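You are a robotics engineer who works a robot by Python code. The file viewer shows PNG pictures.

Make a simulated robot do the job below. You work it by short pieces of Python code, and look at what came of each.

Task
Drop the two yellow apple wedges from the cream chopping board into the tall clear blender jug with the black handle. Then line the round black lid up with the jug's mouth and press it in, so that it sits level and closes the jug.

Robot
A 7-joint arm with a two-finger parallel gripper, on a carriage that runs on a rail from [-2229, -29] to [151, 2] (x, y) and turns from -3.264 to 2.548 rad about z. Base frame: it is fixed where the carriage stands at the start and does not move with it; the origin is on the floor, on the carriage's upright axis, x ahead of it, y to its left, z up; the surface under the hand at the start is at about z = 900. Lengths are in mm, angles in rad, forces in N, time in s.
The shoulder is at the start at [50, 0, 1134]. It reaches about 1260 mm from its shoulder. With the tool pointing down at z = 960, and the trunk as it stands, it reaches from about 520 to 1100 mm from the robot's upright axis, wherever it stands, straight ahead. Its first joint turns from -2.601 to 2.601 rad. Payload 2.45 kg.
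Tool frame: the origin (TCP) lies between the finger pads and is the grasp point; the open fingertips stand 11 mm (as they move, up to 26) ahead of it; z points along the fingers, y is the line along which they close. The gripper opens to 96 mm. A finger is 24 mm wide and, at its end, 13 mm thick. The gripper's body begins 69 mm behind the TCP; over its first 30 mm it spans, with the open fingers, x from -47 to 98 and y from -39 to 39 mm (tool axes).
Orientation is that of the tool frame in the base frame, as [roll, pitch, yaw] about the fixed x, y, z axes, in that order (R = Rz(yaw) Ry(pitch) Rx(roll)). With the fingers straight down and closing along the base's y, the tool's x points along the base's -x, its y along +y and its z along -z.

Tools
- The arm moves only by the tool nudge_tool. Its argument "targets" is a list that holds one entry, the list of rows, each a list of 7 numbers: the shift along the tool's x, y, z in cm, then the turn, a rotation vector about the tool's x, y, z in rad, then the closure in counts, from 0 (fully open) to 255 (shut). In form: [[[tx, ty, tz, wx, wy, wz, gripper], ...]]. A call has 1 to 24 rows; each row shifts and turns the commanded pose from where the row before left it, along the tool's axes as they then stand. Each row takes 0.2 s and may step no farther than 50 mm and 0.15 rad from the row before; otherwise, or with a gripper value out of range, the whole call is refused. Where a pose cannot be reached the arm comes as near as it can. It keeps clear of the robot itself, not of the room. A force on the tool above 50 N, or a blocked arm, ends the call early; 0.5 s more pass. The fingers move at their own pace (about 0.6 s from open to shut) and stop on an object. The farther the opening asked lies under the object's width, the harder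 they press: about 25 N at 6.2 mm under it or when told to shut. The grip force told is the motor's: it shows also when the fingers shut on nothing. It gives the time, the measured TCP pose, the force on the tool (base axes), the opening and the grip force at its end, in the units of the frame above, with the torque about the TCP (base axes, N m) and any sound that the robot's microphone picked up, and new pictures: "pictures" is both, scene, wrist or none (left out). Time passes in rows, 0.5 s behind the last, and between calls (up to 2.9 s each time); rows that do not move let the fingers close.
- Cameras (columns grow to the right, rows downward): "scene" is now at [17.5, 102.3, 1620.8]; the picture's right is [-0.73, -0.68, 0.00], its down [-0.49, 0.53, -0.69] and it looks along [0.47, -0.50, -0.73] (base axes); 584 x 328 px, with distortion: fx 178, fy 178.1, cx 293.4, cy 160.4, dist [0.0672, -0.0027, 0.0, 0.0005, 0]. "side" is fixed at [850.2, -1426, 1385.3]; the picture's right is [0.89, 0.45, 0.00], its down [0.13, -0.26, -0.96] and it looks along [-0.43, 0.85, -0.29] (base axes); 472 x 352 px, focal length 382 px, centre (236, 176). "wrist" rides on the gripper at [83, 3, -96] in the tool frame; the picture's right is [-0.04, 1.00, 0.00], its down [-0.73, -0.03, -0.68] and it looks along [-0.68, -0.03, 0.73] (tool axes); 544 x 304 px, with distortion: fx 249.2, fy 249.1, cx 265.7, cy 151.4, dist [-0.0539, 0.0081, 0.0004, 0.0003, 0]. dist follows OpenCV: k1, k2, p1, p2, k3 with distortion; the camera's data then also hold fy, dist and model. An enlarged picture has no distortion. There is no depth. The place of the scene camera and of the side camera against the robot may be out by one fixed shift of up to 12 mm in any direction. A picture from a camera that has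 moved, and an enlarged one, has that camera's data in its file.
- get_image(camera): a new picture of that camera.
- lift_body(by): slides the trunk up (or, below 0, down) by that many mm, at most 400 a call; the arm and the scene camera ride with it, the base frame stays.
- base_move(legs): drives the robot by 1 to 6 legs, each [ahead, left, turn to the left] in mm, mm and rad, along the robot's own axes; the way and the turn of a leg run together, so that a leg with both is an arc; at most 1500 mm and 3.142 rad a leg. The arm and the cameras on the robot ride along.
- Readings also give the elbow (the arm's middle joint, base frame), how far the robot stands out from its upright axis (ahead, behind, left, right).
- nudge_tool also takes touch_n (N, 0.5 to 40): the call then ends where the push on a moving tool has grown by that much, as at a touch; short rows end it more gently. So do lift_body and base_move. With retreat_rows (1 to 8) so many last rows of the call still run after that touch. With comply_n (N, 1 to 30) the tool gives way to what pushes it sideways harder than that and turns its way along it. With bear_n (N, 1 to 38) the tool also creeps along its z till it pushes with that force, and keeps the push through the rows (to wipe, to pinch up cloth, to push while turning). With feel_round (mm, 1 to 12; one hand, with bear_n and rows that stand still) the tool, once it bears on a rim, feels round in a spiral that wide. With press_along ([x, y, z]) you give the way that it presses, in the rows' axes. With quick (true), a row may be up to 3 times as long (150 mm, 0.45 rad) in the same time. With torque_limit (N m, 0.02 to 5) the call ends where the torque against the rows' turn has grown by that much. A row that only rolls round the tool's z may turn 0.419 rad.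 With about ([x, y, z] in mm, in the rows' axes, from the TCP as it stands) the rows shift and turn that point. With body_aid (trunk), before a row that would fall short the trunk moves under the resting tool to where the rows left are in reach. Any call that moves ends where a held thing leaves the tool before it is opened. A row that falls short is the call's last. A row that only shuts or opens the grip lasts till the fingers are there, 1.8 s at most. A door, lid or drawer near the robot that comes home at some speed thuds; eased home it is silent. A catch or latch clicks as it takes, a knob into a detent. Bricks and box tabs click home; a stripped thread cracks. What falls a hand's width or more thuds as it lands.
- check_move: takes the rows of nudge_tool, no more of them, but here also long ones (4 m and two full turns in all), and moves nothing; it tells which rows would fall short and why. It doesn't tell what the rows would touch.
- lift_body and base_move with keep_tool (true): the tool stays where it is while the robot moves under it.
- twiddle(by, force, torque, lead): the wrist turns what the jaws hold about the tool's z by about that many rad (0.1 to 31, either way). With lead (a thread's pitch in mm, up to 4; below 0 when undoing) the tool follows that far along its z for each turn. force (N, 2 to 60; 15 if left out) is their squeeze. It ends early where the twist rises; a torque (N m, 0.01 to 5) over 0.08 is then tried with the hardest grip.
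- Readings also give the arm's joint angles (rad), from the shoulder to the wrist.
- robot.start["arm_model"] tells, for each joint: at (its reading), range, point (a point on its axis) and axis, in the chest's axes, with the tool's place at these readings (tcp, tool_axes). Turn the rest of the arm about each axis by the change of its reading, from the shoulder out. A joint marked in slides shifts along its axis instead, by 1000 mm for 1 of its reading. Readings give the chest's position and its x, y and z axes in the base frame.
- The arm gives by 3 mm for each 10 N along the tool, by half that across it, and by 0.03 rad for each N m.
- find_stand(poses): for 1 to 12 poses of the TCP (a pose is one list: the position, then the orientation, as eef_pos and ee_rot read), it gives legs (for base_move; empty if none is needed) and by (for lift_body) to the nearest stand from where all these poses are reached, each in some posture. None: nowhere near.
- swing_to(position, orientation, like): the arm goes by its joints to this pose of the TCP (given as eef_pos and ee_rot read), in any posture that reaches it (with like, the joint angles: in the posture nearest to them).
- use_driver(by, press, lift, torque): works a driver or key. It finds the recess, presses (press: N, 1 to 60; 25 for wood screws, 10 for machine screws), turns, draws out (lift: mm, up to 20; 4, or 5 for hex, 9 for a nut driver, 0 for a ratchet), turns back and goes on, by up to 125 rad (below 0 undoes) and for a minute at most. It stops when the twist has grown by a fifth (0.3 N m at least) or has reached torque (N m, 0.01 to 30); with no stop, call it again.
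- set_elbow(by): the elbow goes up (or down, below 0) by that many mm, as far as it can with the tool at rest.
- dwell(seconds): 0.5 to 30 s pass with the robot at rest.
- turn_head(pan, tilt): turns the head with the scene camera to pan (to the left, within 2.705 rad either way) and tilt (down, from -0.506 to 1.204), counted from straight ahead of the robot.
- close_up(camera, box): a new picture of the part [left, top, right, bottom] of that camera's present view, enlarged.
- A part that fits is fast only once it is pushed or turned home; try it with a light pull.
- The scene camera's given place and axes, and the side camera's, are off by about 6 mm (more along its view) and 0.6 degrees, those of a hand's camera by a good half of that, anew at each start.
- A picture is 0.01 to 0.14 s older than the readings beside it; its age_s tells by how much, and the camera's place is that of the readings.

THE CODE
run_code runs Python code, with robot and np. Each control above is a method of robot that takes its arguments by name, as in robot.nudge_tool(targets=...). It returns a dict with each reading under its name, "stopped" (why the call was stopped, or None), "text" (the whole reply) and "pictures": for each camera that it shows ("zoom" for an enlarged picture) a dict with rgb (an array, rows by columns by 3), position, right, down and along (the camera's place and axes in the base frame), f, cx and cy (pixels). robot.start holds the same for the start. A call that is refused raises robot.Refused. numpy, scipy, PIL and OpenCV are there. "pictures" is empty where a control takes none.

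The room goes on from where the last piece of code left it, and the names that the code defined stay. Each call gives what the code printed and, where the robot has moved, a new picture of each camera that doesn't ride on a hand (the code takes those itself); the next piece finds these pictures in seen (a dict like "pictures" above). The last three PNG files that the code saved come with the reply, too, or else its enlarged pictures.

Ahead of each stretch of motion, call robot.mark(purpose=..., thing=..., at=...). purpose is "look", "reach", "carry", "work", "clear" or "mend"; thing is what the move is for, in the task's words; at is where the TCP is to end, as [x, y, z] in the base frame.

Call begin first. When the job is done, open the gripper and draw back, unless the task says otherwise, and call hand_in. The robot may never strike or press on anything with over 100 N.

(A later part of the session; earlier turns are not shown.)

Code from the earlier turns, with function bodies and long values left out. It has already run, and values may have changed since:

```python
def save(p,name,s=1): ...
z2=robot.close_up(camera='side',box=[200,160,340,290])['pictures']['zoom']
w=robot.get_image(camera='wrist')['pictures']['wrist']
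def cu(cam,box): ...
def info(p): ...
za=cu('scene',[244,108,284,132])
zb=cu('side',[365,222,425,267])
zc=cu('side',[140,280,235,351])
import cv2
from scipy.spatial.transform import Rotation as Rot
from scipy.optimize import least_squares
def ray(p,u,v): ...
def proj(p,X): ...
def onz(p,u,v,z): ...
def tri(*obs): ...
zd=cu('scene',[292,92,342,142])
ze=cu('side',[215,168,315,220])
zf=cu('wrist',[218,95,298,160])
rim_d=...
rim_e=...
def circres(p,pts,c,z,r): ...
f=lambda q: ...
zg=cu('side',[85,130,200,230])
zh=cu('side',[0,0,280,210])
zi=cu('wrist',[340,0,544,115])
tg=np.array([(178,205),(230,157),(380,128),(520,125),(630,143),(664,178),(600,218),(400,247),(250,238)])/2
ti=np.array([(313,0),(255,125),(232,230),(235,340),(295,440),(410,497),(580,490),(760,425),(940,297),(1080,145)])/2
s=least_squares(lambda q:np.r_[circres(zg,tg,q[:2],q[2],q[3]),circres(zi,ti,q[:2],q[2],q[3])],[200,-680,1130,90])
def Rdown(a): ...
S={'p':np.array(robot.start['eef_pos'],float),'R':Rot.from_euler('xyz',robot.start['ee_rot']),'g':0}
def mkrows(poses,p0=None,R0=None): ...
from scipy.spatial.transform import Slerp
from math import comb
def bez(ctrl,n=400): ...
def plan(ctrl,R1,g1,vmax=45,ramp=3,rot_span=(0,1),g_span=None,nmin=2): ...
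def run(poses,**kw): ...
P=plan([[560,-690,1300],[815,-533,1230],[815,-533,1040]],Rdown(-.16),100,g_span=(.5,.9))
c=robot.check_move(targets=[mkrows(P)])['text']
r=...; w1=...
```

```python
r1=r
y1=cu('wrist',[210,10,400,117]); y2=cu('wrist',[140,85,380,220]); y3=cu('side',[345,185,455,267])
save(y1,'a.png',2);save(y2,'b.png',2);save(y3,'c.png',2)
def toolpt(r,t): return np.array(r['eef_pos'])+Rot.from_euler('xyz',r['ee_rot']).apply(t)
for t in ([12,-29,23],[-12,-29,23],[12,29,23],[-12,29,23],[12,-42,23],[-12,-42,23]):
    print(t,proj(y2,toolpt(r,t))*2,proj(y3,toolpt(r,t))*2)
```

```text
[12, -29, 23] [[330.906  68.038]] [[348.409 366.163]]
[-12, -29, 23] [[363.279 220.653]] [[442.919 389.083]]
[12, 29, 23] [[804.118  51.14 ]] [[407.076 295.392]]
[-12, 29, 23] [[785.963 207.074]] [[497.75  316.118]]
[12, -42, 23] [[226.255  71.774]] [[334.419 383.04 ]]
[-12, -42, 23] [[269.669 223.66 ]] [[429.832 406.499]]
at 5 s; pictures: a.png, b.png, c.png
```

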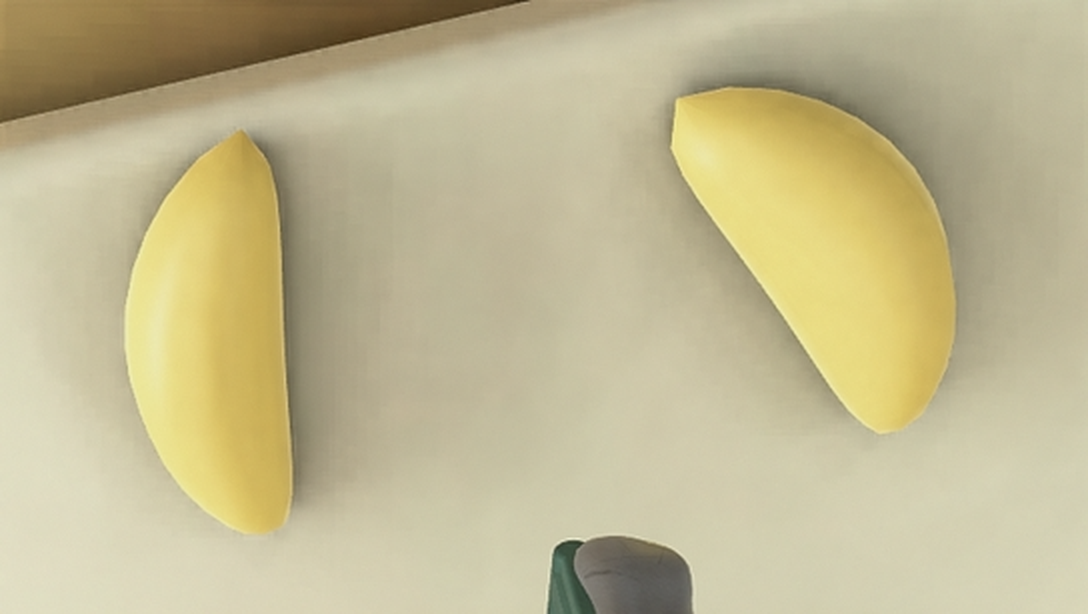

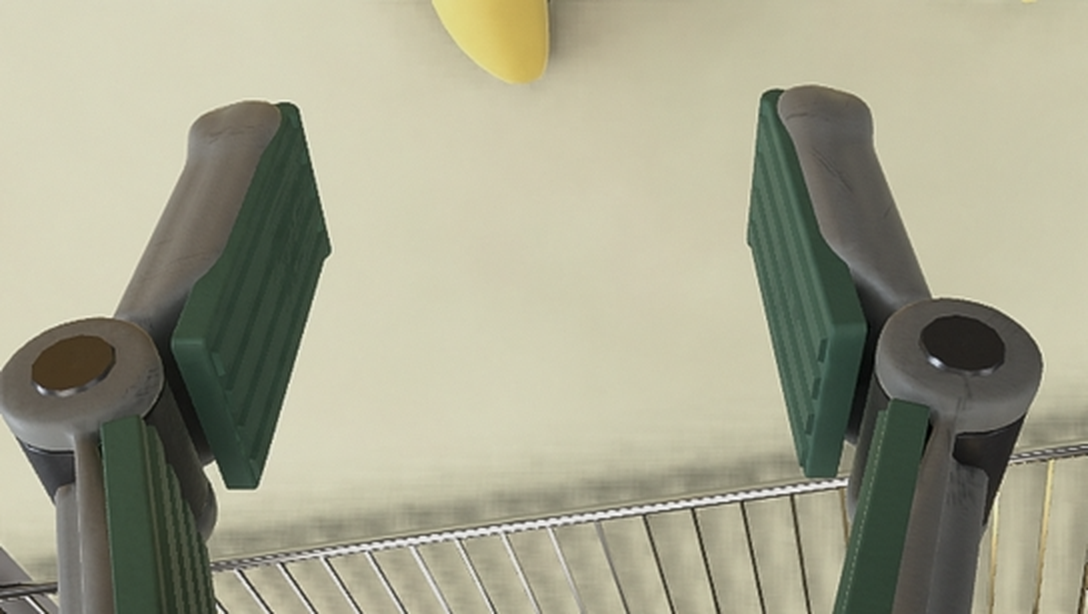

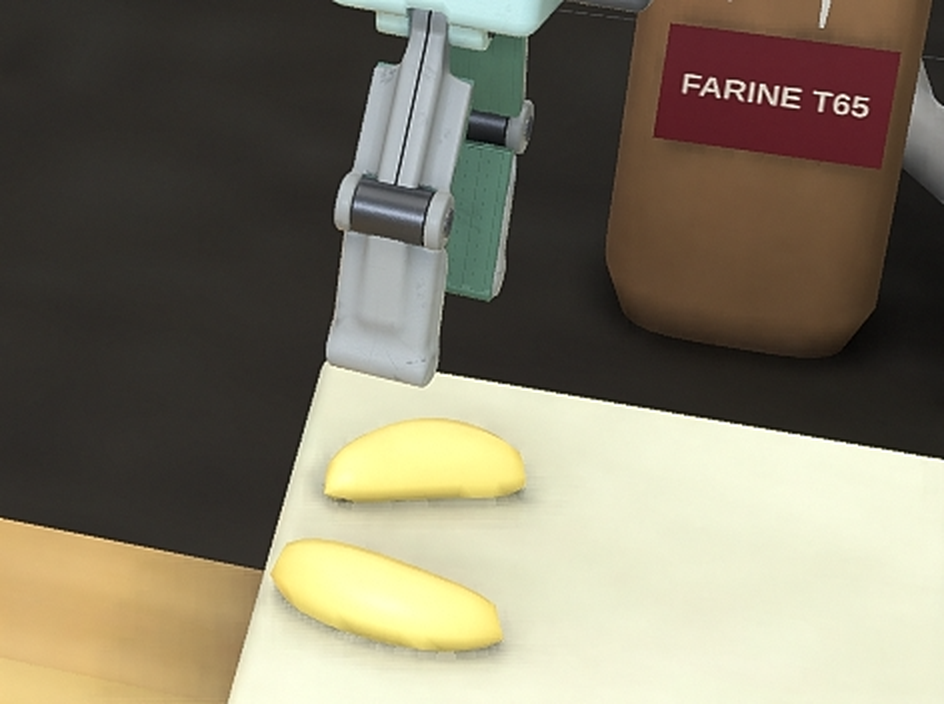

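```python
r0=robot.start
# observations: (camera kind, picture, reading, point name, u, v)
OBS=[]
def ob(kind,p,r,name,u,v,s=2,sig=1.0): OBS.append((kind,p,r,name,u/s,v/s,sig))
ob('scene',za,r0,'Bt',792,405);ob('side',zb,r0,'Bt',185,468);ob('wrist',y1,r1,'Bt',241,129)
ob('scene',za,r0,'At',583,493);ob('side',zb,r0,'At',281,320);ob('wrist',y1,r1,'At',677,98)
ob('wrist',zf,r0,'knob',541,388);ob('side',zc,r0,'knob',462,258);ob('scene',zd,r0,'knob',911,309)
ob('scene',zd,r0,'cone',493,493);ob('side',z2,r0,'cone',237,256,1)
ob('scene',zd,r0,'tc',699,37);ob('wrist',w,r0,'tc',385,397,2,3)
# tool points: (sx, sy, 0 tip/1 top)
for nm,u,v in [((1,-1,0),298,104),((-1,-1,0),331,252),((1,-1,1),207,340),((-1,-1,1),258,489),((1,1,0),762,92),((-1,1,0),748,243),((1,1,1),833,325),((-1,1,1),806,477)]:
    ob('wrist',y2,r1,nm,u,v,2,.6)
ob('side',y3,r1,(-1,1,0),490,301)
ob('side',zh,r0,(1,1,0),252,321,2,2);ob('side',zh,r0,(-1,1,0),282,323,2,2)
PT0=dict(Bt=[785,-522,936],At=[792,-464,936],knob=[494,-922,941],cone=[555,-641,930],tc=[750,-1140,900])
def corr(kind,p,r,C):
    c=C[kind];q=dict(p)
    if kind=='wrist':
        Rt=Rot.from_euler('xyz',r['ee_rot']);dp=Rt.apply(c[:3]);dR=Rot.from_rotvec(Rt.apply(c[3:]))
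    else: dp=c[:3];dR=Rot.from_rotvec(c[3:])
    q['position']=np.array(p['position'])+dp
    for k in('right','down','along'):q[k]=dR.apply(np.array(p[k]))
    return q
def BA():
    names=list(PT0); ws=sorted({round(o[2]['width']) for o in OBS if not isinstance(o[3],str)})
    def unpack(x):
        C=dict(wrist=x[0:6],side=x[6:12],scene=x[12:18]);hw,Lp=x[18:20]
        zt=dict(zip(ws,x[20:20+len(ws)]));PT=dict(zip(names,x[20+len(ws):].reshape(-1,3)));return C,hw,Lp,zt,PT
    def res(x):
        C,hw,Lp,zt,PT=unpack(x);out=[]
        for kind,p,r,nm,u,v,sig in OBS:
            X=PT[nm] if isinstance(nm,str) else toolpt(r,[nm[0]*hw,nm[1]*r['width']/2,zt[round(r['width'])]-nm[2]*Lp])
            q=corr(kind,p,r,C);d=(X-q['position'])@q['along']
            out+=list((proj(q,X)[0]-[u,v])*d/q['f']/sig)
        out+=list(C['wrist'][:3]/2.5)+list(C['wrist'][3:]/.005)
        for k in('side','scene'):out+=list(C[k][:3]/7)+list(C[k][3:]/.008)
        out+=[(hw-11.5)/1]+[(zt[k]-11)/.7 if k>90 else (zt[k]-23)/4 for k in ws]
        return np.array(out)
    x0=np.r_[np.zeros(18),12,38,[20]*len(ws),np.array([PT0[n] for n in names],float).ravel()]
    s=least_squares(res,x0,x_scale='jac');sd=np.sqrt(np.diag(np.linalg.inv(s.jac.T@s.jac)))
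    print(unpack(s.x));print('sd',unpack(sd));print(s.fun.round(1));return unpack(s.x)
C,hw,Lp,zt,PT=BA()
```

```text
({'wrist': array([ 2.083,  4.227,  1.001, -0.001,  0.004, -0.005]), 'side': array([-0.995, -1.1  , -0.458, -0.   , -0.003, -0.003]), 'scene': array([-0.677, -5.895, -0.284, -0.004,  0.001, -0.003])}, np.float64(11.695620010045248), np.float64(41.044265346827274), {58: np.float64(20.499651474358636), 96: np.float64(10.990554124171453)}, {'Bt': array([ 786.139, -533.622,  937.251]), 'At': array([ 793.89 , -475.548,  938.075]), 'knob': array([ 493.285, -917.945,  938.424]), 'cone': array([ 558.274, -652.664,  932.402]), 'tc': array([  793.94 , -1160.05 ,   896.619])})
sd ({'wrist': array([0.663, 0.526, 1.989, 0.004, 0.004, 0.004]), 'side': array([4.543, 2.456, 4.659, 0.005, 0.004, 0.005]), 'scene': array([5.101, 4.678, 5.176, 0.004, 0.005, 0.004])}, np.float64(0.26959543102785627), np.float64(0.6979257113622773), {58: np.float64(2.0786364029352824), 96: np.float64(0.692776936963338)}, {'Bt': array([0.85 , 0.967, 2.489]), 'At': array([0.869, 1.035, 2.571]), 'knob': array([1.983, 1.718, 2.36 ]), 'cone': array([1.472, 1.818, 2.225]), 'tc': array([5.32 , 5.755, 4.725])})
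[-0.4 -0.2  0.2  0.1 -0.3 -0.5  0.5  0.1  0.5 -0.1  0.1 -0.1  0.1  0.
 -0.3  0.1 -0.2 -0.1  0.2  0.1  0.2 -0.   0.   0.1 -0.   0.2 -1.2  0.2
 -0.9 -0.1  1.   0.1  1.7  0.7  1.1 -0.4  1.1 -0.8 -1.2 -0.1 -1.2  0.6
 -0.7  0.   0.5  0.1 -0.4 -0.   0.8  1.7  0.4 -0.2  0.8 -1.  -0.1 -0.2
 -0.1 -0.1 -0.4 -0.4 -0.1 -0.8 -0.  -0.5  0.2 -0.3  0.2 -0.6 -0. ]
at 5 s; pictures: none, as the robot has not moved
```

```python
cs=lambda p:corr('side',p,None,C); cc=lambda p:corr('scene',p,None,C); cw=lambda p,r:corr('wrist',p,r,C)
for z in (925,930,935):
    print(z,onz(cs(zb),320/2,70/2,z),onz(cs(zb),943/2,178/2,z),onz(cw(w1,r1),958/2,0,z),onz(cw(w1,r1),855/2,345/2,z))
im=y1['rgb'].astype(int); m=((im[...,0]-im[...,2])>70)&(im[...,1]>130)
m[:55,:200]&=False
n,lab,st,cen=cv2.connectedComponentsWithStats(m.astype(np.uint8))
for i in range(1,n):
    if st[i,4]>3000:
        cnt=cv2.findContours((lab==i).astype(np.uint8),cv2.RETR_EXTERNAL,cv2.CHAIN_APPROX_NONE)[0][0][:,0]
        for z in (938,941):
            X=np.array([onz(cw(y1,r1),u,v,z)[:2] for u,v in cnt],np.float32)
            print(i,z,cv2.minAreaRect(X))
for a,b in (((277,200),(292,480)),((685,180),(850,410))):
    A_=onz(cw(y1,r1),a[0]/2,a[1]/2,936);B_=onz(cw(y1,r1),b[0]/2,b[1]/2,936);print(A_,B_,np.arctan2(*(B_-A_)[1::-1]))
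# top of wedge B from side silhouette
for z in (945,948,951):print(onz(cs(zb),400/2,435/2,z),onz(cs(zb),470/2,182/2,z))
for z in (929,932,935):print(onz(cs(zb),380/2,590/2,z),onz(cs(zb),470/2,330/2,z))
```

```text
925 [ 786.639 -340.191  925.   ] [ 889.525 -338.578  925.   ] [ 799.101 -359.45   925.   ] [ 996.826 -354.712  925.   ]
930 [ 787.32  -352.009  930.   ] [ 889.087 -350.414  930.   ] [ 797.51  -363.066  930.   ] [ 990.542 -358.44   930.   ]
935 [ 788.    -363.828  935.   ] [ 888.648 -362.25   935.   ] [ 795.918 -366.681  935.   ] [ 984.258 -362.168  935.   ]
1 938 ((817.7650146484375, -452.90606689453125), (64.11518859863281, 23.790420532226562), 31.375228881835938)
1 941 ((816.4637451171875, -453.79974365234375), (63.14220428466797, 23.429420471191406), 31.3752498626709)
2 938 ((816.0313110351562, -545.7590942382812), (23.497961044311523, 62.20196533203125), 80.56803894042969)
2 941 ((814.7565307617188, -545.2438354492188), (23.14134979248047, 61.25800704956055), 80.56806945800781)
[ 797.072 -530.792  936.   ] [ 840.43  -537.855  936.   ] -0.16148120767334687
[ 805.527 -474.447  936.   ] [ 845.5   -449.785  936.   ] 0.5528080519569795
[ 815.136 -523.131  945.   ] [ 816.814 -423.43   945.   ]
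[ 815.368 -529.297  948.   ] [ 817.035 -430.276  948.   ]
[ 815.601 -535.462  951.   ] [ 817.256 -437.122  951.   ]
[ 816.067 -543.802  929.   ] [ 820.622 -446.513  929.   ]
[ 816.285 -549.615  932.   ] [ 820.81  -452.967  932.   ]
[ 816.503 -555.428  935.   ] [ 820.998 -459.42   935.   ]
at 5 s; pictures: none, as the robot has not moved
```

```python
robot.mark(purpose='reach',thing='yellow apple wedge',at=[816,-545.5,961])
r=run(plan([[816.5,-545.5,1010],[816.5,-545.5,961.5]],Rdown(-.163),125,vmax=22),pictures='wrist');r2=r
y4=cu('side',[365,222,425,267]);y5=cu('wrist',[160,75,360,188])
save(y4,'a.png',2);save(y5,'b.png',2)
```

```text
time: 6.6
eef_pos: [817.2, -546.4, 961.0]
ee_rot: [-3.139, -0.002, 2.98]
wrist_force: [0.2, 0.2, -0.2]
wrist_torque: [0.02, -0.01, -0.02]
width: 49.0
grip_force: 0.0
joint angles: [0.618, 1.618, 0.237, 0.246, -0.002, -1.62, -0.457]
elbow: [733.6, -486.2, 1175.0]
joints allow a turn about the tool's z of: [3.316, -2.443]
trunk travel left (down, up): [-639.0, 71.0]
robot x, y, heading: [1.9, 1.7, -0.002]
stands out: [869.0, 2441.0, 265.0, 598.0]
chest position: [-0.6, 0.4, 1133.7]
chest axes: [[1.0, 0.0, 0.0], [0.0, 1.0, 0.0], [0.0, 0.0, 1.0]]
head pan, tilt: [-0.826, 0.815]
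cmd [ 816.5 -545.5  961.5] [3.142 0.    2.979]
at 7 s; pictures: scene, side, a.png, b.png
```

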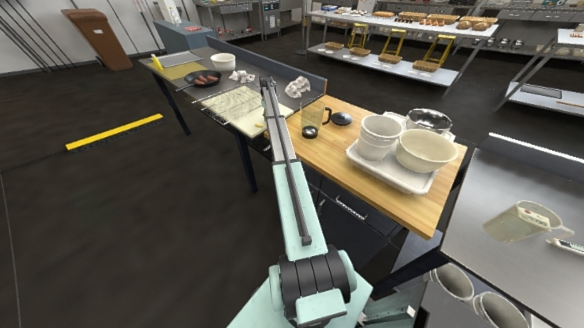

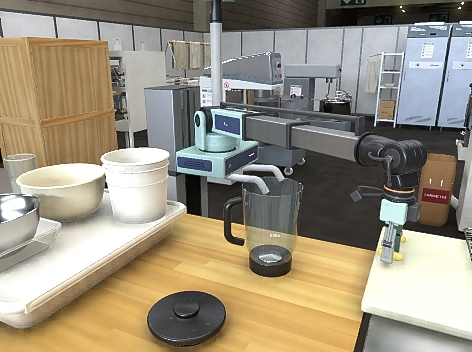

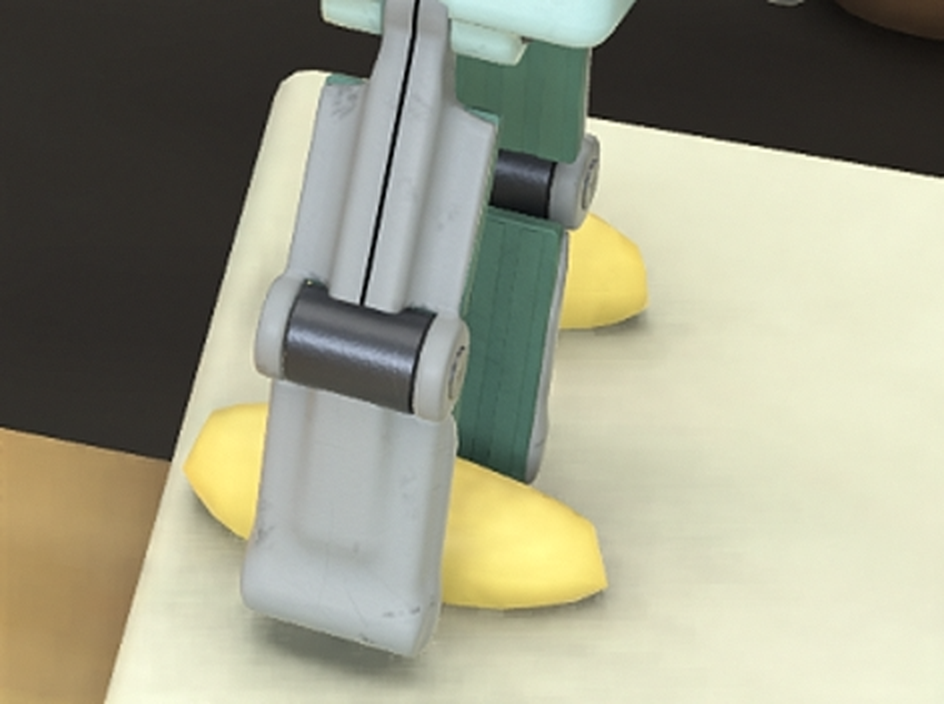

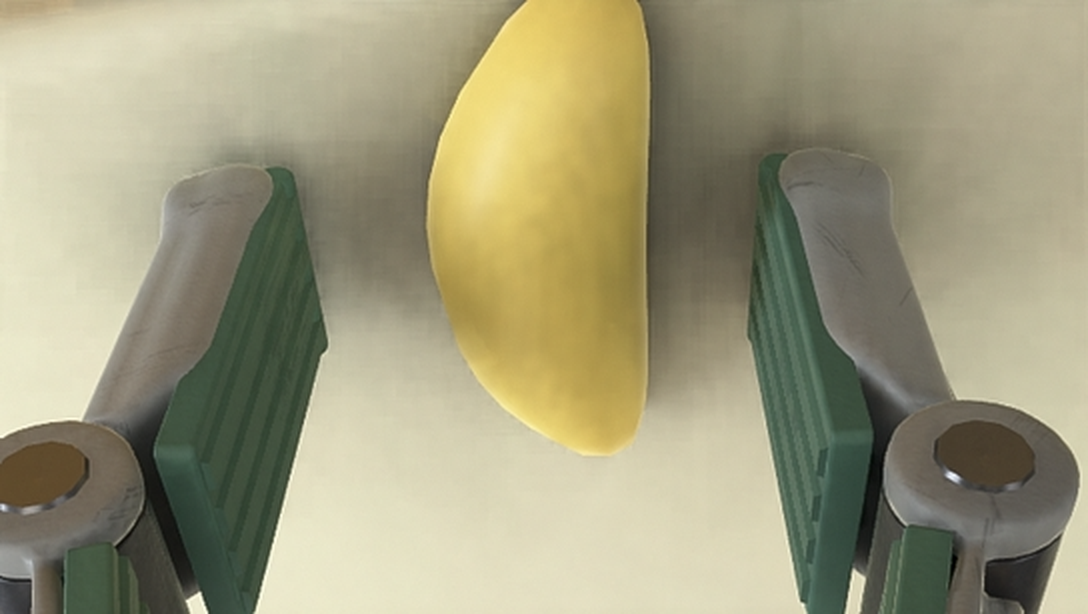

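```python
y6=cu('wrist',[220,35,480,182]);save(y6,'a.png',2)
for nm,u,v in [((1,-1,0),293,170),((-1,-1,0),328,348),((1,-1,1),196,443),((1,1,0),759,156),((-1,1,0),748,338),((1,1,1),833,430)]:
    ob('wrist',y5,r2,nm,u,v,2,.6)
ob('side',y4,r2,(-1,1,0),525,483);ob('side',y4,r2,(-1,1,1),559,232)
print(proj(cw(y6,r2),np.array([PT['Bt'],PT['At']]))*2)
```

```text
[[207.999 135.359]
 [691.284 108.485]]
at 7 s; pictures: a.png
```

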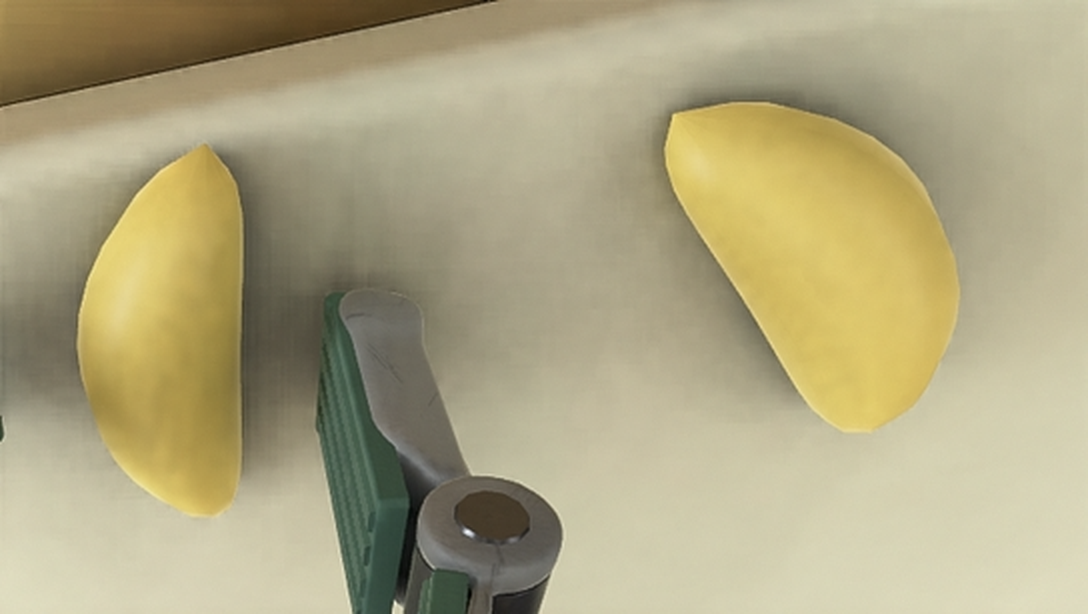

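```python
ob('wrist',y6,r2,'Bt',205,143);ob('wrist',y6,r2,'At',673,114)
C,hw,Lp,zt,PT=BA()
for z in (928,932,936):
    print(z,onz(cs(zb),320/2,70/2,z),onz(cs(zb),943/2,178/2,z),onz(cw(w1,r1),958/2,0,z),onz(cw(w1,r1),855/2,345/2,z))
for z in (929,932,935):print(onz(cs(zb),380/2,590/2,z),onz(cs(zb),470/2,330/2,z))
print(onz(cw(y5,r2),427/2,220/2,938),onz(cw(y5,r2),648/2,220/2,936))
```

```text
({'wrist': array([ 2.545,  4.605,  1.065, -0.   ,  0.005, -0.005]), 'side': array([-0.747, -1.483, -0.961, -0.001, -0.002, -0.003]), 'scene': array([-1.162, -5.459, -0.509, -0.004,  0.002, -0.003])}, np.float64(11.908607488228936), np.float64(41.41592735643059), {49: np.float64(21.12054595675022), 58: np.float64(21.501760107241882), 96: np.float64(11.005121677685098)}, {'Bt': array([ 786.221, -533.741,  935.812]), 'At': array([ 793.963, -475.828,  936.425]), 'knob': array([ 492.646, -917.977,  937.474]), 'cone': array([ 557.864, -652.777,  931.231]), 'tc': array([  793.504, -1160.234,   895.446])})
sd ({'wrist': array([0.571, 0.477, 1.784, 0.003, 0.003, 0.003]), 'side': array([4.482, 2.408, 4.534, 0.005, 0.004, 0.005]), 'scene': array([5.082, 4.628, 5.159, 0.004, 0.005, 0.004])}, np.float64(0.21290643660536138), np.float64(0.5100112426628909), {49: np.float64(1.8356923663041933), 58: np.float64(1.8234012395164365), 96: np.float64(0.6921721102176019)}, {'Bt': array([0.667, 0.701, 2.073]), 'At': array([0.697, 0.813, 2.132]), 'knob': array([1.832, 1.605, 2.15 ]), 'cone': array([1.336, 1.721, 1.934]), 'tc': array([5.182, 5.619, 4.524])})
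[-0.5 -0.3  0.5 -0.  -0.5 -0.1  0.6  0.2  0.7 -0.1 -0.7  0.3  0.1 -0.
 -0.2  0.  -0.2 -0.1  0.2  0.1  0.2 -0.   0.   0.  -0.   0.1 -1.3 -0.1
 -1.   0.   0.8 -0.1  1.6  0.8  0.4 -0.6  0.3 -0.6 -1.9 -0.3 -2.   0.8
 -0.4 -0.6  0.4  0.  -0.4 -0.1 -0.6 -0.3 -0.2 -0.   1.5  0.9  1.9 -0.4
  1.7 -0.3 -0.7  0.5 -0.5  0.1 -0.3  0.7 -0.  -0.8  0.9 -0.5  1.   1.8
  0.4 -0.   1.  -1.  -0.1 -0.2 -0.1 -0.2 -0.2 -0.4 -0.2 -0.8 -0.1 -0.5
  0.2 -0.3  0.4 -0.5 -0.4  0. ]
928 [ 787.19  -351.626  928.   ] [ 889.057 -350.466  928.   ] [ 797.396 -361.464  928.   ] [ 991.776 -356.95   928.   ]
932 [ 787.735 -361.057  932.   ] [ 888.709 -359.906  932.   ] [ 796.129 -364.352  932.   ] [ 986.764 -359.925  932.   ]
936 [ 788.281 -370.487  936.   ] [ 888.362 -369.347  936.   ] [ 794.862 -367.239  936.   ] [ 981.752 -362.899  936.   ]
[ 816.026 -547.229  929.   ] [ 820.614 -450.455  929.   ]
[ 816.246 -553.029  932.   ] [ 820.804 -456.892  932.   ]
[ 816.467 -558.828  935.   ] [ 820.994 -463.329  935.   ]
[ 811.515 -557.162  938.   ] [ 817.442 -534.076  936.   ]
at 7 s; pictures: none, as the robot has not moved
```

```python
robot.mark(purpose='reach',thing='yellow apple wedge',at=[816,-545,957.5])
R=S['R'];q=np.array([816,-545,957.5])
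r=run([((S['p']+q)/2,R,145),(q,R,170),(q,R,205),(q,R,205)],pictures='wrist')
y4b=cu('side',[365,222,425,267]);y5b=cu('wrist',[160,60,360,173])
save(y4b,'a.png',1.5);save(y5b,'b.png',1.5)
```

```text
time: 7.7
eef_pos: [817.6, -544.5, 960.2]
ee_rot: [-3.141, 0.0, 2.981]
wrist_force: [0.2, 0.9, 6.4]
mean force: [1.06, -0.22, 6.28]
wrist_torque: [0.01, 0.04, 0.01]
width: 23.7
grip_force: 14.4
joint angles: [0.618, 1.616, 0.236, 0.246, 0.0, -1.616, -0.457]
elbow: [736.7, -489.0, 1172.7]
joints allow a turn about the tool's z of: [3.316, -2.443]
trunk travel left (down, up): [-639.0, 71.0]
robot x, y, heading: [1.9, 1.7, -0.002]
stands out: [868.0, 2441.0, 266.0, 597.0]
chest position: [-1.0, 0.7, 1133.8]
chest axes: [[1.0, 0.0, 0.0004], [0.0, 1.0, -0.0003], [-0.0004, 0.0003, 1.0]]
head pan, tilt: [-0.826, 0.815]
cmd [ 816.  -545.   957.5] [3.142 0.    2.979]
at 8 s; pictures: scene, side, a.png, b.png
```

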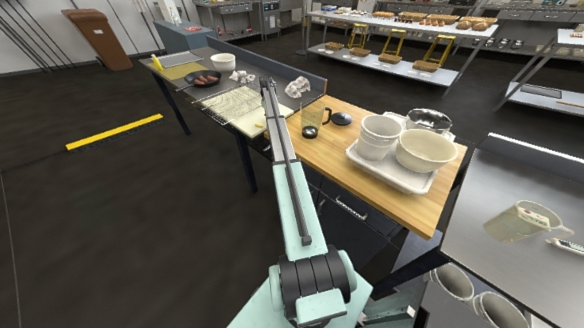

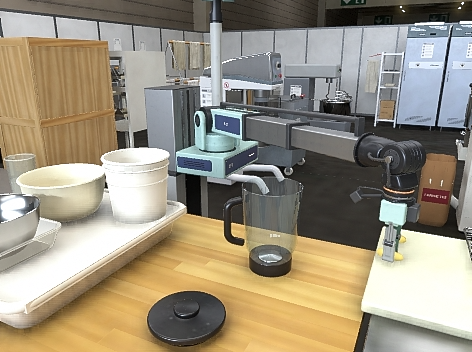

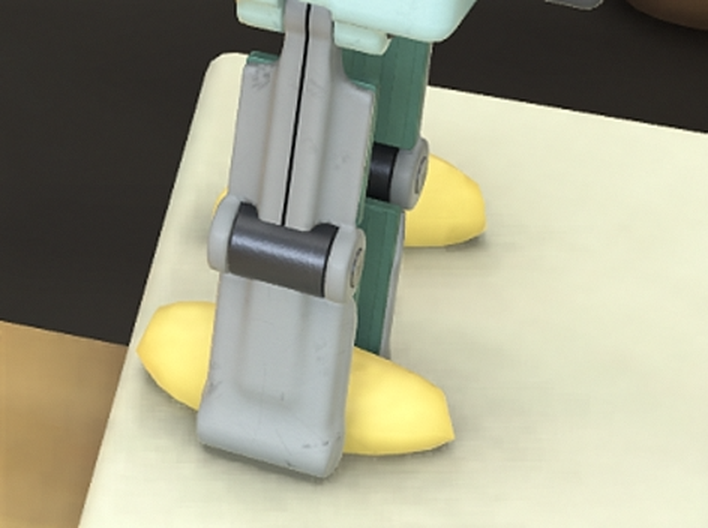

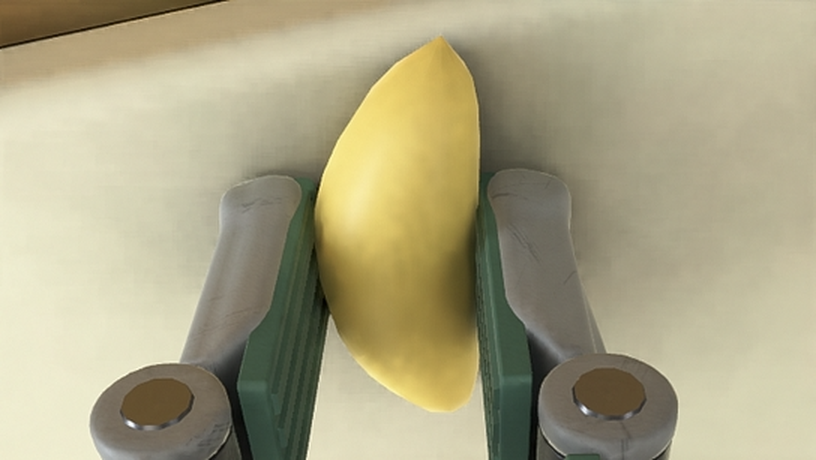

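```python
s=least_squares(lambda q:np.r_[circres(cc(zd),rim_d,q[:2],q[2],q[3]),circres(cs(ze),rim_e,q[:2],q[2],q[3])],[555,-641,1110,70]);print(s.x,s.fun.round(1))
J=s.x[:2].copy()
P=plan([[816,-545,1190],[J[0]+25,J[1]+10,1250],[J[0],J[1],1160]],S['R'],205,vmax=40)
print(np.array([[*p[0],np.linalg.norm(p[0][:2]-J)] for p in P]).round())
assert all(p[0][2]>1155 for p in P if np.linalg.norm(p[0][:2]-J)<125)
robot.mark(purpose='carry',thing='yellow apple wedge',at=[float(J[0]),float(J[1]),1065])
r=run(P,pictures='wrist');r3=r;w3=r['pictures']['wrist']
y7=cu('wrist',[120,0,400,158]);y8=cu('side',[215,130,330,216])
save(w3,'a.png',2);save(y7,'b.png',2);save(y8,'c.png',2)
```

```text
[ 555.57  -650.657 1104.762   70.072] [-2.1 -2.  -1.6  0.4  1.  -1.1  0.8  1.2  1.7 -0.6 -0.5 -0.8 -0.8 -1.4
  1.6  1.3  0.5 -0.1 -0.4  1.2  2.1  2.4  0.9 -0.6 -1.1 -2.1]
[[ 816. -545.  967.  281.]
 [ 815. -546.  988.  279.]
 [ 809. -548. 1023.  274.]
 [ 798. -552. 1060.  262.]
 [ 782. -559. 1094.  244.]
 [ 761. -567. 1126.  221.]
 [ 735. -578. 1152.  193.]
 [ 705. -590. 1174.  161.]
 [ 672. -603. 1190.  126.]
 [ 637. -618. 1199.   88.]
 [ 601. -632. 1198.   50.]
 [ 572. -644. 1185.   17.]
 [ 559. -649. 1168.    3.]
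 [ 556. -651. 1160.    0.]]
time: 9.5
eef_pos: [755.0, -568.0, 1129.9]
ee_rot: [3.141, 0.003, 2.981]
wrist_force: [0.4, -0.1, -0.1]
wrist_torque: [-0.01, -0.05, 0.0]
width: 18.6
grip_force: 0.0
joint angles: [0.679, 1.803, 0.23, 0.239, 0.002, -1.799, -0.517]
elbow: [678.9, -503.6, 1326.2]
joints allow a turn about the tool's z of: [3.491, -2.443]
trunk travel left (down, up): [-639.0, 71.0]
robot x, y, heading: [1.9, 1.7, -0.002]
stands out: [806.0, 2441.0, 265.0, 619.0]
chest position: [-0.5, 0.4, 1133.7]
chest axes: [[1.0, 0.0001, -0.0001], [-0.0001, 1.0, 0.0], [0.0001, 0.0, 1.0]]
head pan, tilt: [-0.826, 0.815]
stopped in row 7: the held thing left the tool; the commanded pose is now the measured one
cmd [ 755.  -568.  1129.9] [3.141 0.003 2.981]
at 9 s; pictures: scene, side, a.png, b.png, c.png
```

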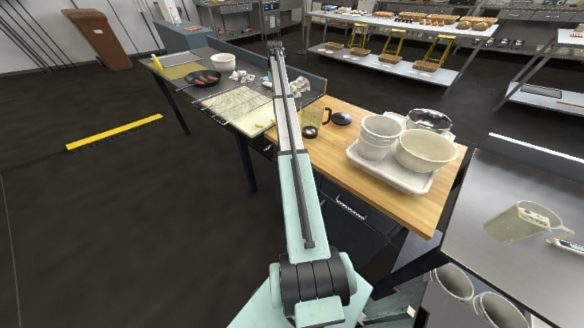

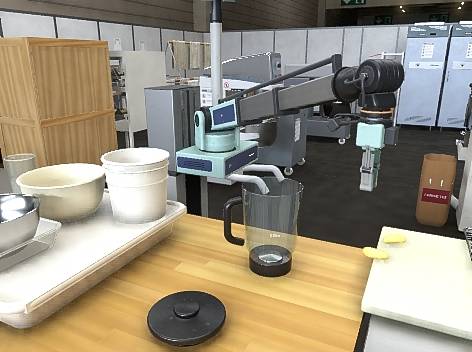

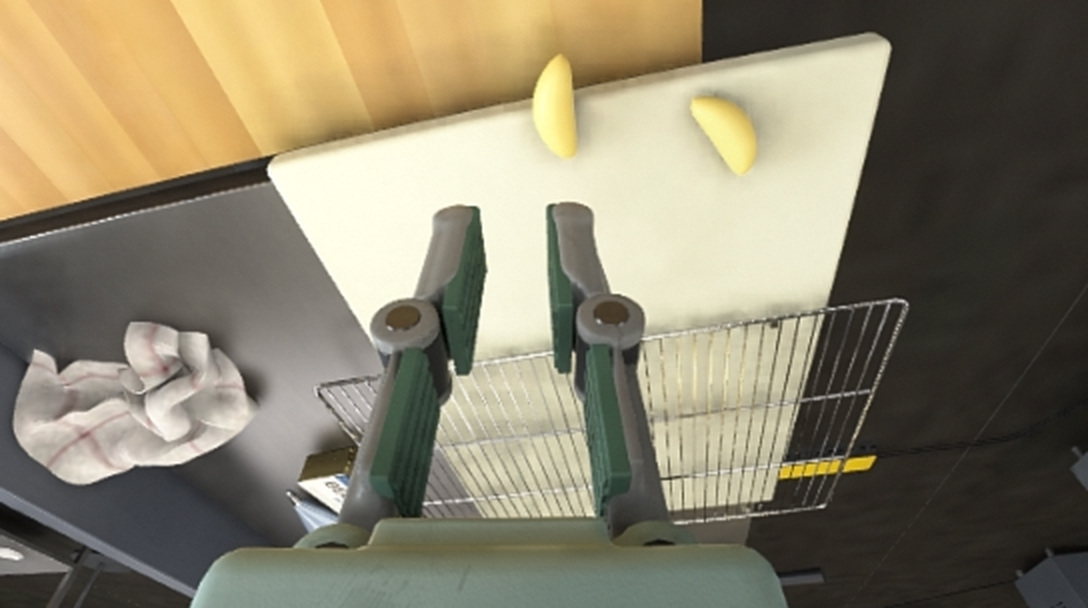

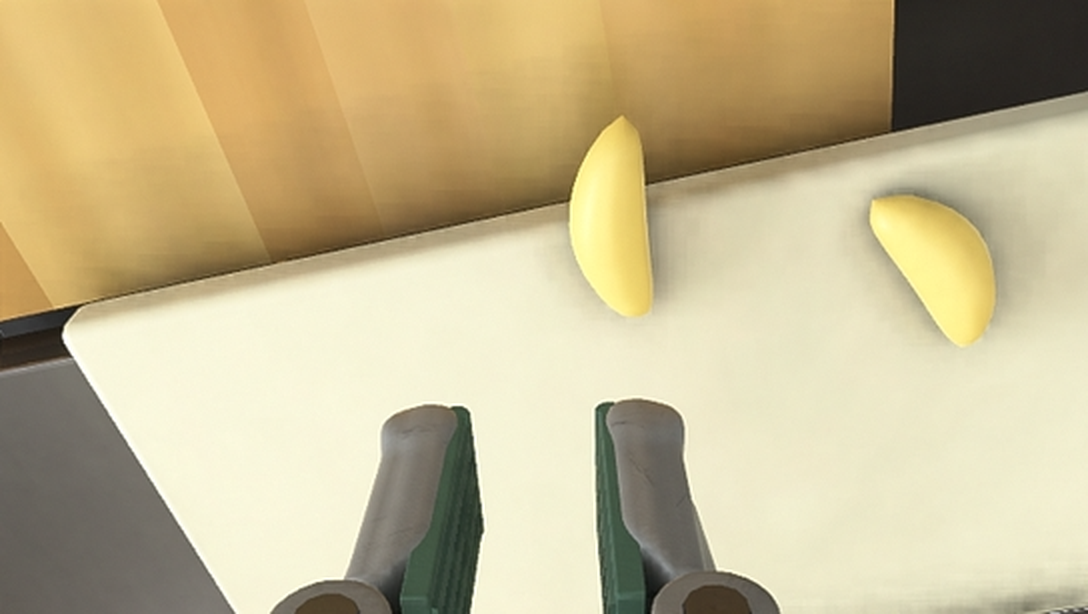

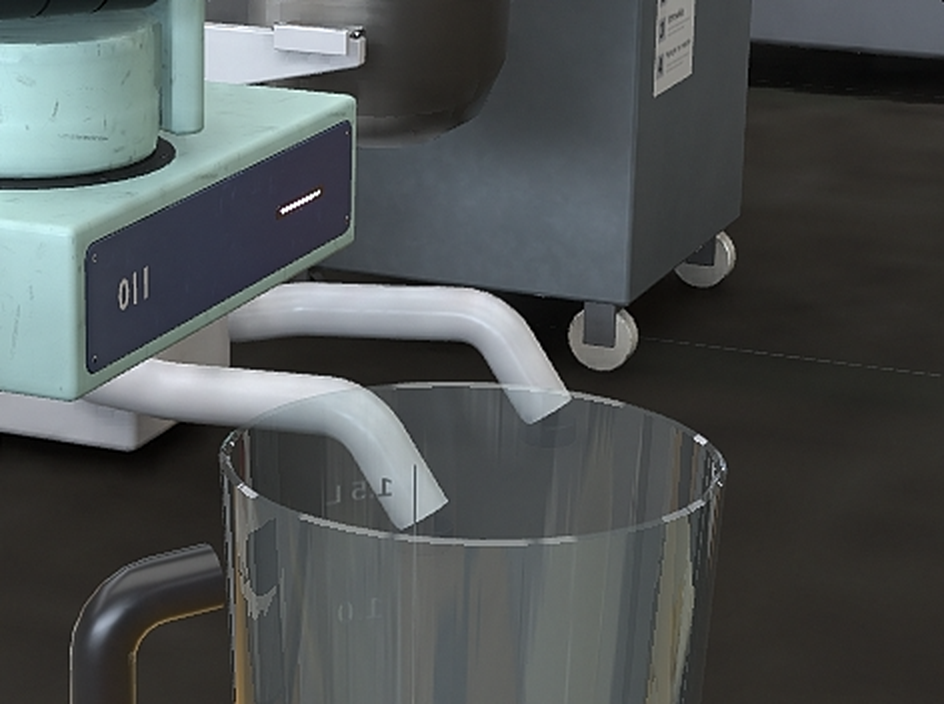

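```python
y9=cu('side',[355,230,415,275]);y10=cu('wrist',[235,20,325,85]);y11=cu('scene',[248,108,288,132])
save(y9,'a.png',2);save(y10,'b.png',2);save(y11,'c.png',2)
def ontool(p,r,u,v,axis,val):
    o,d=ray(cw(p,r),u,v);R=Rot.from_euler('xyz',r['ee_rot']);o=R.inv().apply(o-r['eef_pos']);d=R.inv().apply(d);return o+d*(val-o[axis])/d[axis]
print('pins')
for p,r_,a,b in ((w,r0,(200,375),(819,364)),(w1,r1,(310,329),(705,320)),(w3,r3,(403,318),(611,313))):
    print(r_['width'],ontool(p,r_,a[0]/2,a[1]/2,0,14),ontool(p,r_,b[0]/2,b[1]/2,0,14))
print('tips')
for p,r_,a,b in ((w,r0,(331,243),(696,234)),(y2,r1,(298,104),(762,92)),(y5,r2,(293,170),(759,156)),(y7,r3,(469,408),(596,404))):
    print(r_['width'],ontool(p,r_,a[0]/2,a[1]/2,0,12),ontool(p,r_,b[0]/2,b[1]/2,0,12))
print(onz(cw(y7,r3),623/2,115/2,936),onz(cw(y7,r3),873/2,199/2,936.4),PT)
```

```text
pins
96.0 [ 14.    -58.59  -35.902] [ 14.     58.317 -36.538]
58.0 [ 14.    -40.376 -24.513] [ 14.     40.379 -24.804]
18.6 [ 14.    -21.252 -21.066] [ 14.     22.412 -21.143]
tips
96.0 [ 12.    -46.887   9.456] [12.    46.868  8.702]
58.0 [ 12.    -28.123  21.246] [12.    28.665 20.745]
49.0 [ 12.    -24.079  20.632] [12.    23.28  20.626]
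18.6 [12.    -9.016 25.679] [12.    10.076 25.699]
[ 754.208 -546.037  936.   ] [ 792.383 -475.06   936.4  ] {'Bt': array([ 786.221, -533.741,  935.812]), 'At': array([ 793.963, -475.828,  936.425]), 'knob': array([ 492.646, -917.977,  937.474]), 'cone': array([ 557.864, -652.777,  931.231]), 'tc': array([  793.504, -1160.234,   895.446])}
at 9 s; pictures: a.png, b.png, c.png
```

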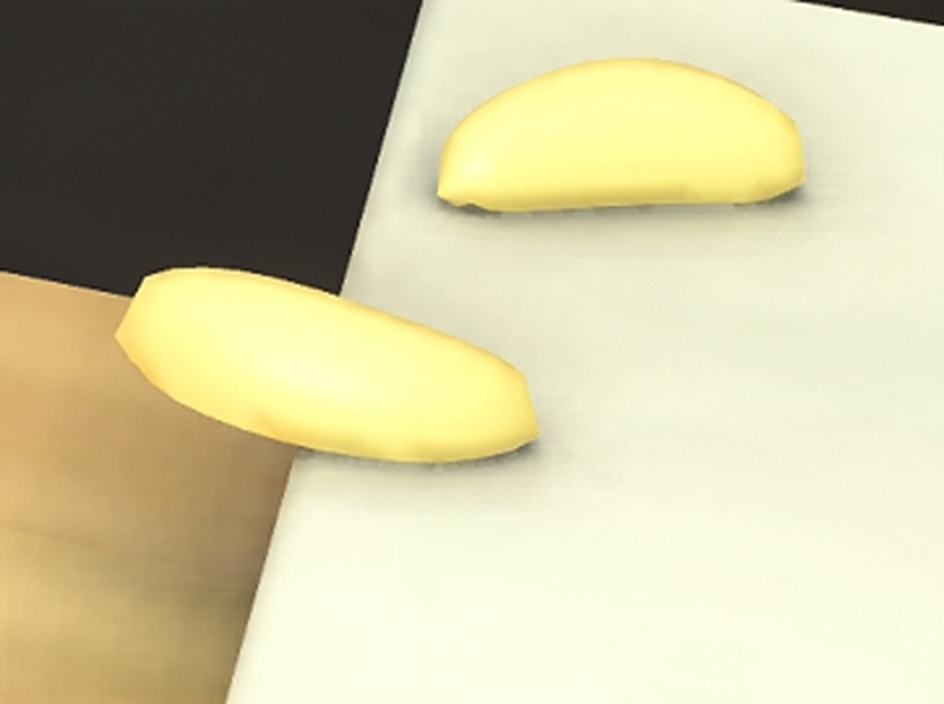

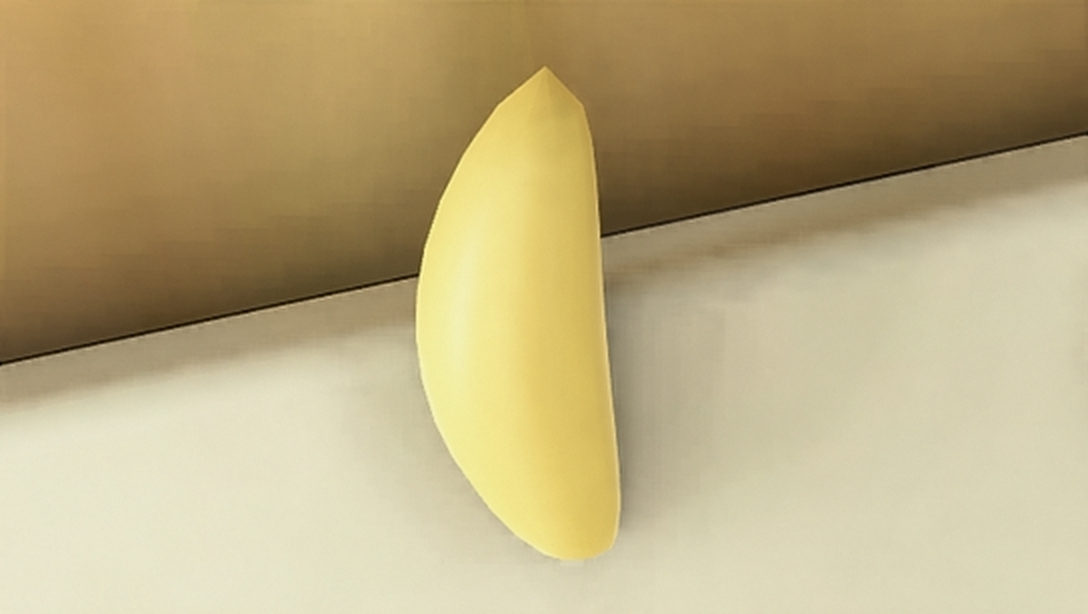

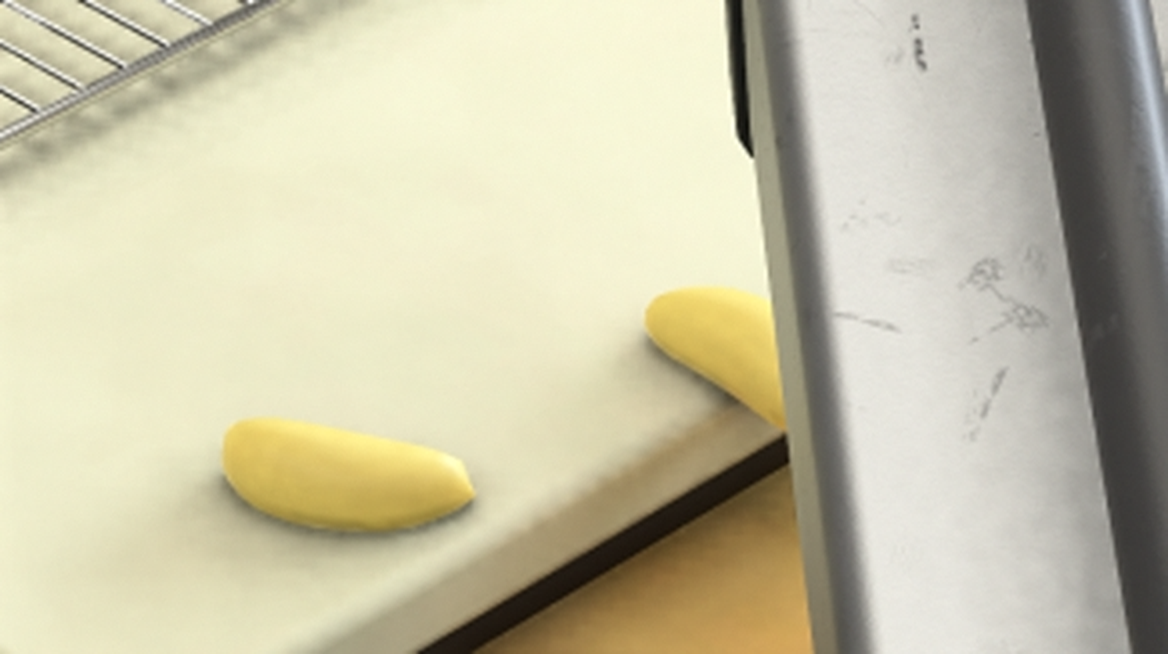

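```python
R0=Rot.from_euler('xyz',r0['ee_rot']);Mc=R0.inv().as_matrix()@np.array([w['right'],w['down'],w['along']]).T;tc_=R0.inv().apply(w['position']-np.array(r0['eef_pos']))
def rd(p,width):
    R=Rot.from_matrix(np.array([p['right'],p['down'],p['along']]).T@Mc.T)
    return dict(eef_pos=p['position']-R.apply(tc_),ee_rot=R.as_euler('xyz'),width=width)
for p,r_ in ((w1,r1),(y1,r1),(y2,r1),(y5,r2),(y6,r2),(y5b,r2),(w3,r3),(y7,r3),(y10,r3)): print(rd(p,0),r_['eef_pos'])
OBS=[(k,p,(rd(p,r_['width']) if k=='wrist' else (rd(y5,49) if p is y4 else rd(y2,58) if p is y3 else r_)),n,u,v,s_) for k,p,r_,n,u,v,s_ in OBS]
ob('wrist',y7,rd(y7,18.6),'At',873,199);ob('wrist',y10,rd(y10,18.6),'B2',545,66);ob('side',y9,r3,'B2',115,336);PT0['B2']=[755,-546,936]
C,hw,Lp,zt,PT=BA()
cw=lambda p,r=None:corr('wrist',p,rd(p,0),C)
for z in (928,932,936):
    print(z,onz(cs(zb),320/2,70/2,z),onz(cs(zb),943/2,178/2,z),onz(cw(w1),958/2,0,z),onz(cw(w1),855/2,345/2,z))
# tangent lines in the mid cross-section
def section(c,head,flip,views):
    ax=np.array([np.cos(head),np.sin(head),0]);lat=np.array([-ax[1],ax[0],0])*flip
    yy,zz=np.meshgrid(np.arange(-20,20,.1),np.arange(962,922,-.1))
    X=np.array([*c,0])+yy[...,None]*lat+zz[...,None]*[0,0,1];acc=np.zeros(yy.shape)
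    for p in views:
        im=p['rgb'].astype(int);m=((im[...,0]-im[...,2])>62)&(im[...,1]>0.83*im[...,0])
        uv=proj(p,X.reshape(-1,3)).round().astype(int);uv[:,0]=uv[:,0].clip(0,m.shape[1]-1);uv[:,1]=uv[:,1].clip(0,m.shape[0]-1)
        acc+=m[uv[:,1],uv[:,0]].reshape(yy.shape)
    o=(acc/len(views))**2*255
    o[20::50,::4]=128
    return o.astype(np.uint8)
a=section([817.7,-453],.55,-1,[cc(za),cs(zb),cw(y1),cw(y6),cw(y7)]);b=section([816,-545.7],-.163,1,[cc(za),cs(zb),cw(y1),cw(y6)])
save(np.hstack([a,b,np.minimum(a,b)]),'a.png')
```

```text
{'eef_pos': array([ 814.323, -532.722, 1040.012]), 'ee_rot': array([-3.14,  0.  ,  2.98]), 'width': 0} [814.2, -532.9, 1039.5]
{'eef_pos': array([ 814.323, -532.722, 1040.012]), 'ee_rot': array([-3.14,  0.  ,  2.98]), 'width': 0} [814.2, -532.9, 1039.5]
{'eef_pos': array([ 814.323, -532.722, 1040.012]), 'ee_rot': array([-3.14,  0.  ,  2.98]), 'width': 0} [814.2, -532.9, 1039.5]
{'eef_pos': array([ 817.901, -546.969,  962.202]), 'ee_rot': array([-3.139, -0.   ,  2.98 ]), 'width': 0} [817.2, -546.4, 961.0]
{'eef_pos': array([ 817.901, -546.969,  962.202]), 'ee_rot': array([-3.139, -0.   ,  2.98 ]), 'width': 0} [817.2, -546.4, 961.0]
{'eef_pos': array([ 817.507, -545.346,  960.603]), 'ee_rot': array([-3.14 ,  0.001,  2.978]), 'width': 0} [817.2, -546.4, 961.0]
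{'eef_pos': array([ 754.254, -567.255, 1130.48 ]), 'ee_rot': array([-3.141,  0.005,  2.979]), 'width': 0} [755.0, -568.0, 1129.9]
{'eef_pos': array([ 754.254, -567.255, 1130.48 ]), 'ee_rot': array([-3.141,  0.005,  2.979]), 'width': 0} [755.0, -568.0, 1129.9]
{'eef_pos': array([ 754.254, -567.255, 1130.48 ]), 'ee_rot': array([-3.141,  0.005,  2.979]), 'width': 0} [755.0, -568.0, 1129.9]
({'wrist': array([ 2.372,  4.756,  0.66 ,  0.001,  0.003, -0.004]), 'side': array([-0.064, -1.565, -0.293, -0.002, -0.002, -0.003]), 'scene': array([-1.366, -5.337, -0.688, -0.006,  0.003, -0.001])}, np.float64(11.917116085663695), np.float64(41.49634444506296), {49: np.float64(22.25229230829249), 58: np.float64(21.301210690588665), 96: np.float64(11.014491913570513)}, {'Bt': array([ 786.78 , -533.895,  935.97 ]), 'At': array([ 794.293, -475.72 ,  936.451]), 'knob': array([ 493.821, -918.913,  938.223]), 'cone': array([ 558.603, -653.392,  931.551]), 'tc': array([  796.061, -1162.351,   895.576]), 'B2': array([ 754.805, -546.783,  935.72 ])})
sd ({'wrist': array([0.555, 0.441, 1.777, 0.003, 0.003, 0.003]), 'side': array([4.453, 2.385, 4.53 , 0.005, 0.004, 0.004]), 'scene': array([5.066, 4.597, 5.142, 0.004, 0.004, 0.004])}, np.float64(0.21193221408668542), np.float64(0.5042783597307365), {49: np.float64(1.833476364031428), 58: np.float64(1.8206642498301495), 96: np.float64(0.6921057870447784)}, {'Bt': array([0.665, 0.7  , 2.071]), 'At': array([0.684, 0.777, 2.132]), 'knob': array([1.763, 1.49 , 2.075]), 'cone': array([1.323, 1.688, 1.917]), 'tc': array([5.015, 5.462, 4.524]), 'B2': array([0.82 , 1.151, 2.179])})
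[-0.4 -0.3  0.5  0.  -0.4 -0.1  0.5  0.3  0.5 -0.1 -0.5 -0.1  0.  -0.1
 -0.2  0.  -0.2 -0.1  0.2  0.1  0.2 -0.   0.   0.  -0.   0.  -1.  -0.3
 -0.5 -0.1  1.  -0.2  1.8  0.9  1.  -0.8  0.9 -0.7 -1.4 -0.3 -1.5  0.9
 -0.7 -1.2  0.4  0.  -0.4 -0.1 -0.9 -0.1 -0.5  0.1  1.2  0.9  1.2 -0.2
  1.  -0.2 -1.6  0.6 -0.4  0.4 -0.2  0.9 -0.  -0.8  1.  -0.8 -0.4  1.1
 -0.1 -0.2  0.3 -0.1  0.9  1.9  0.3  0.2  0.7 -0.7 -0.  -0.2 -0.  -0.2
 -0.3 -0.3 -0.2 -0.8 -0.1 -0.7  0.3 -0.2  0.4 -0.2 -0.4  0. ]
928 [ 787.666 -351.399  928.   ] [ 889.587 -350.034  928.   ] [ 798.218 -361.49   928.   ] [ 993.265 -357.007  928.   ]
932 [ 788.213 -360.819  932.   ] [ 889.241 -359.465  932.   ] [ 796.941 -364.369  932.   ] [ 988.238 -359.973  932.   ]
936 [ 788.759 -370.238  936.   ] [ 888.896 -368.896  936.   ] [ 795.665 -367.248  936.   ] [ 983.211 -362.938  936.   ]
at 9 s; pictures: a.png
```

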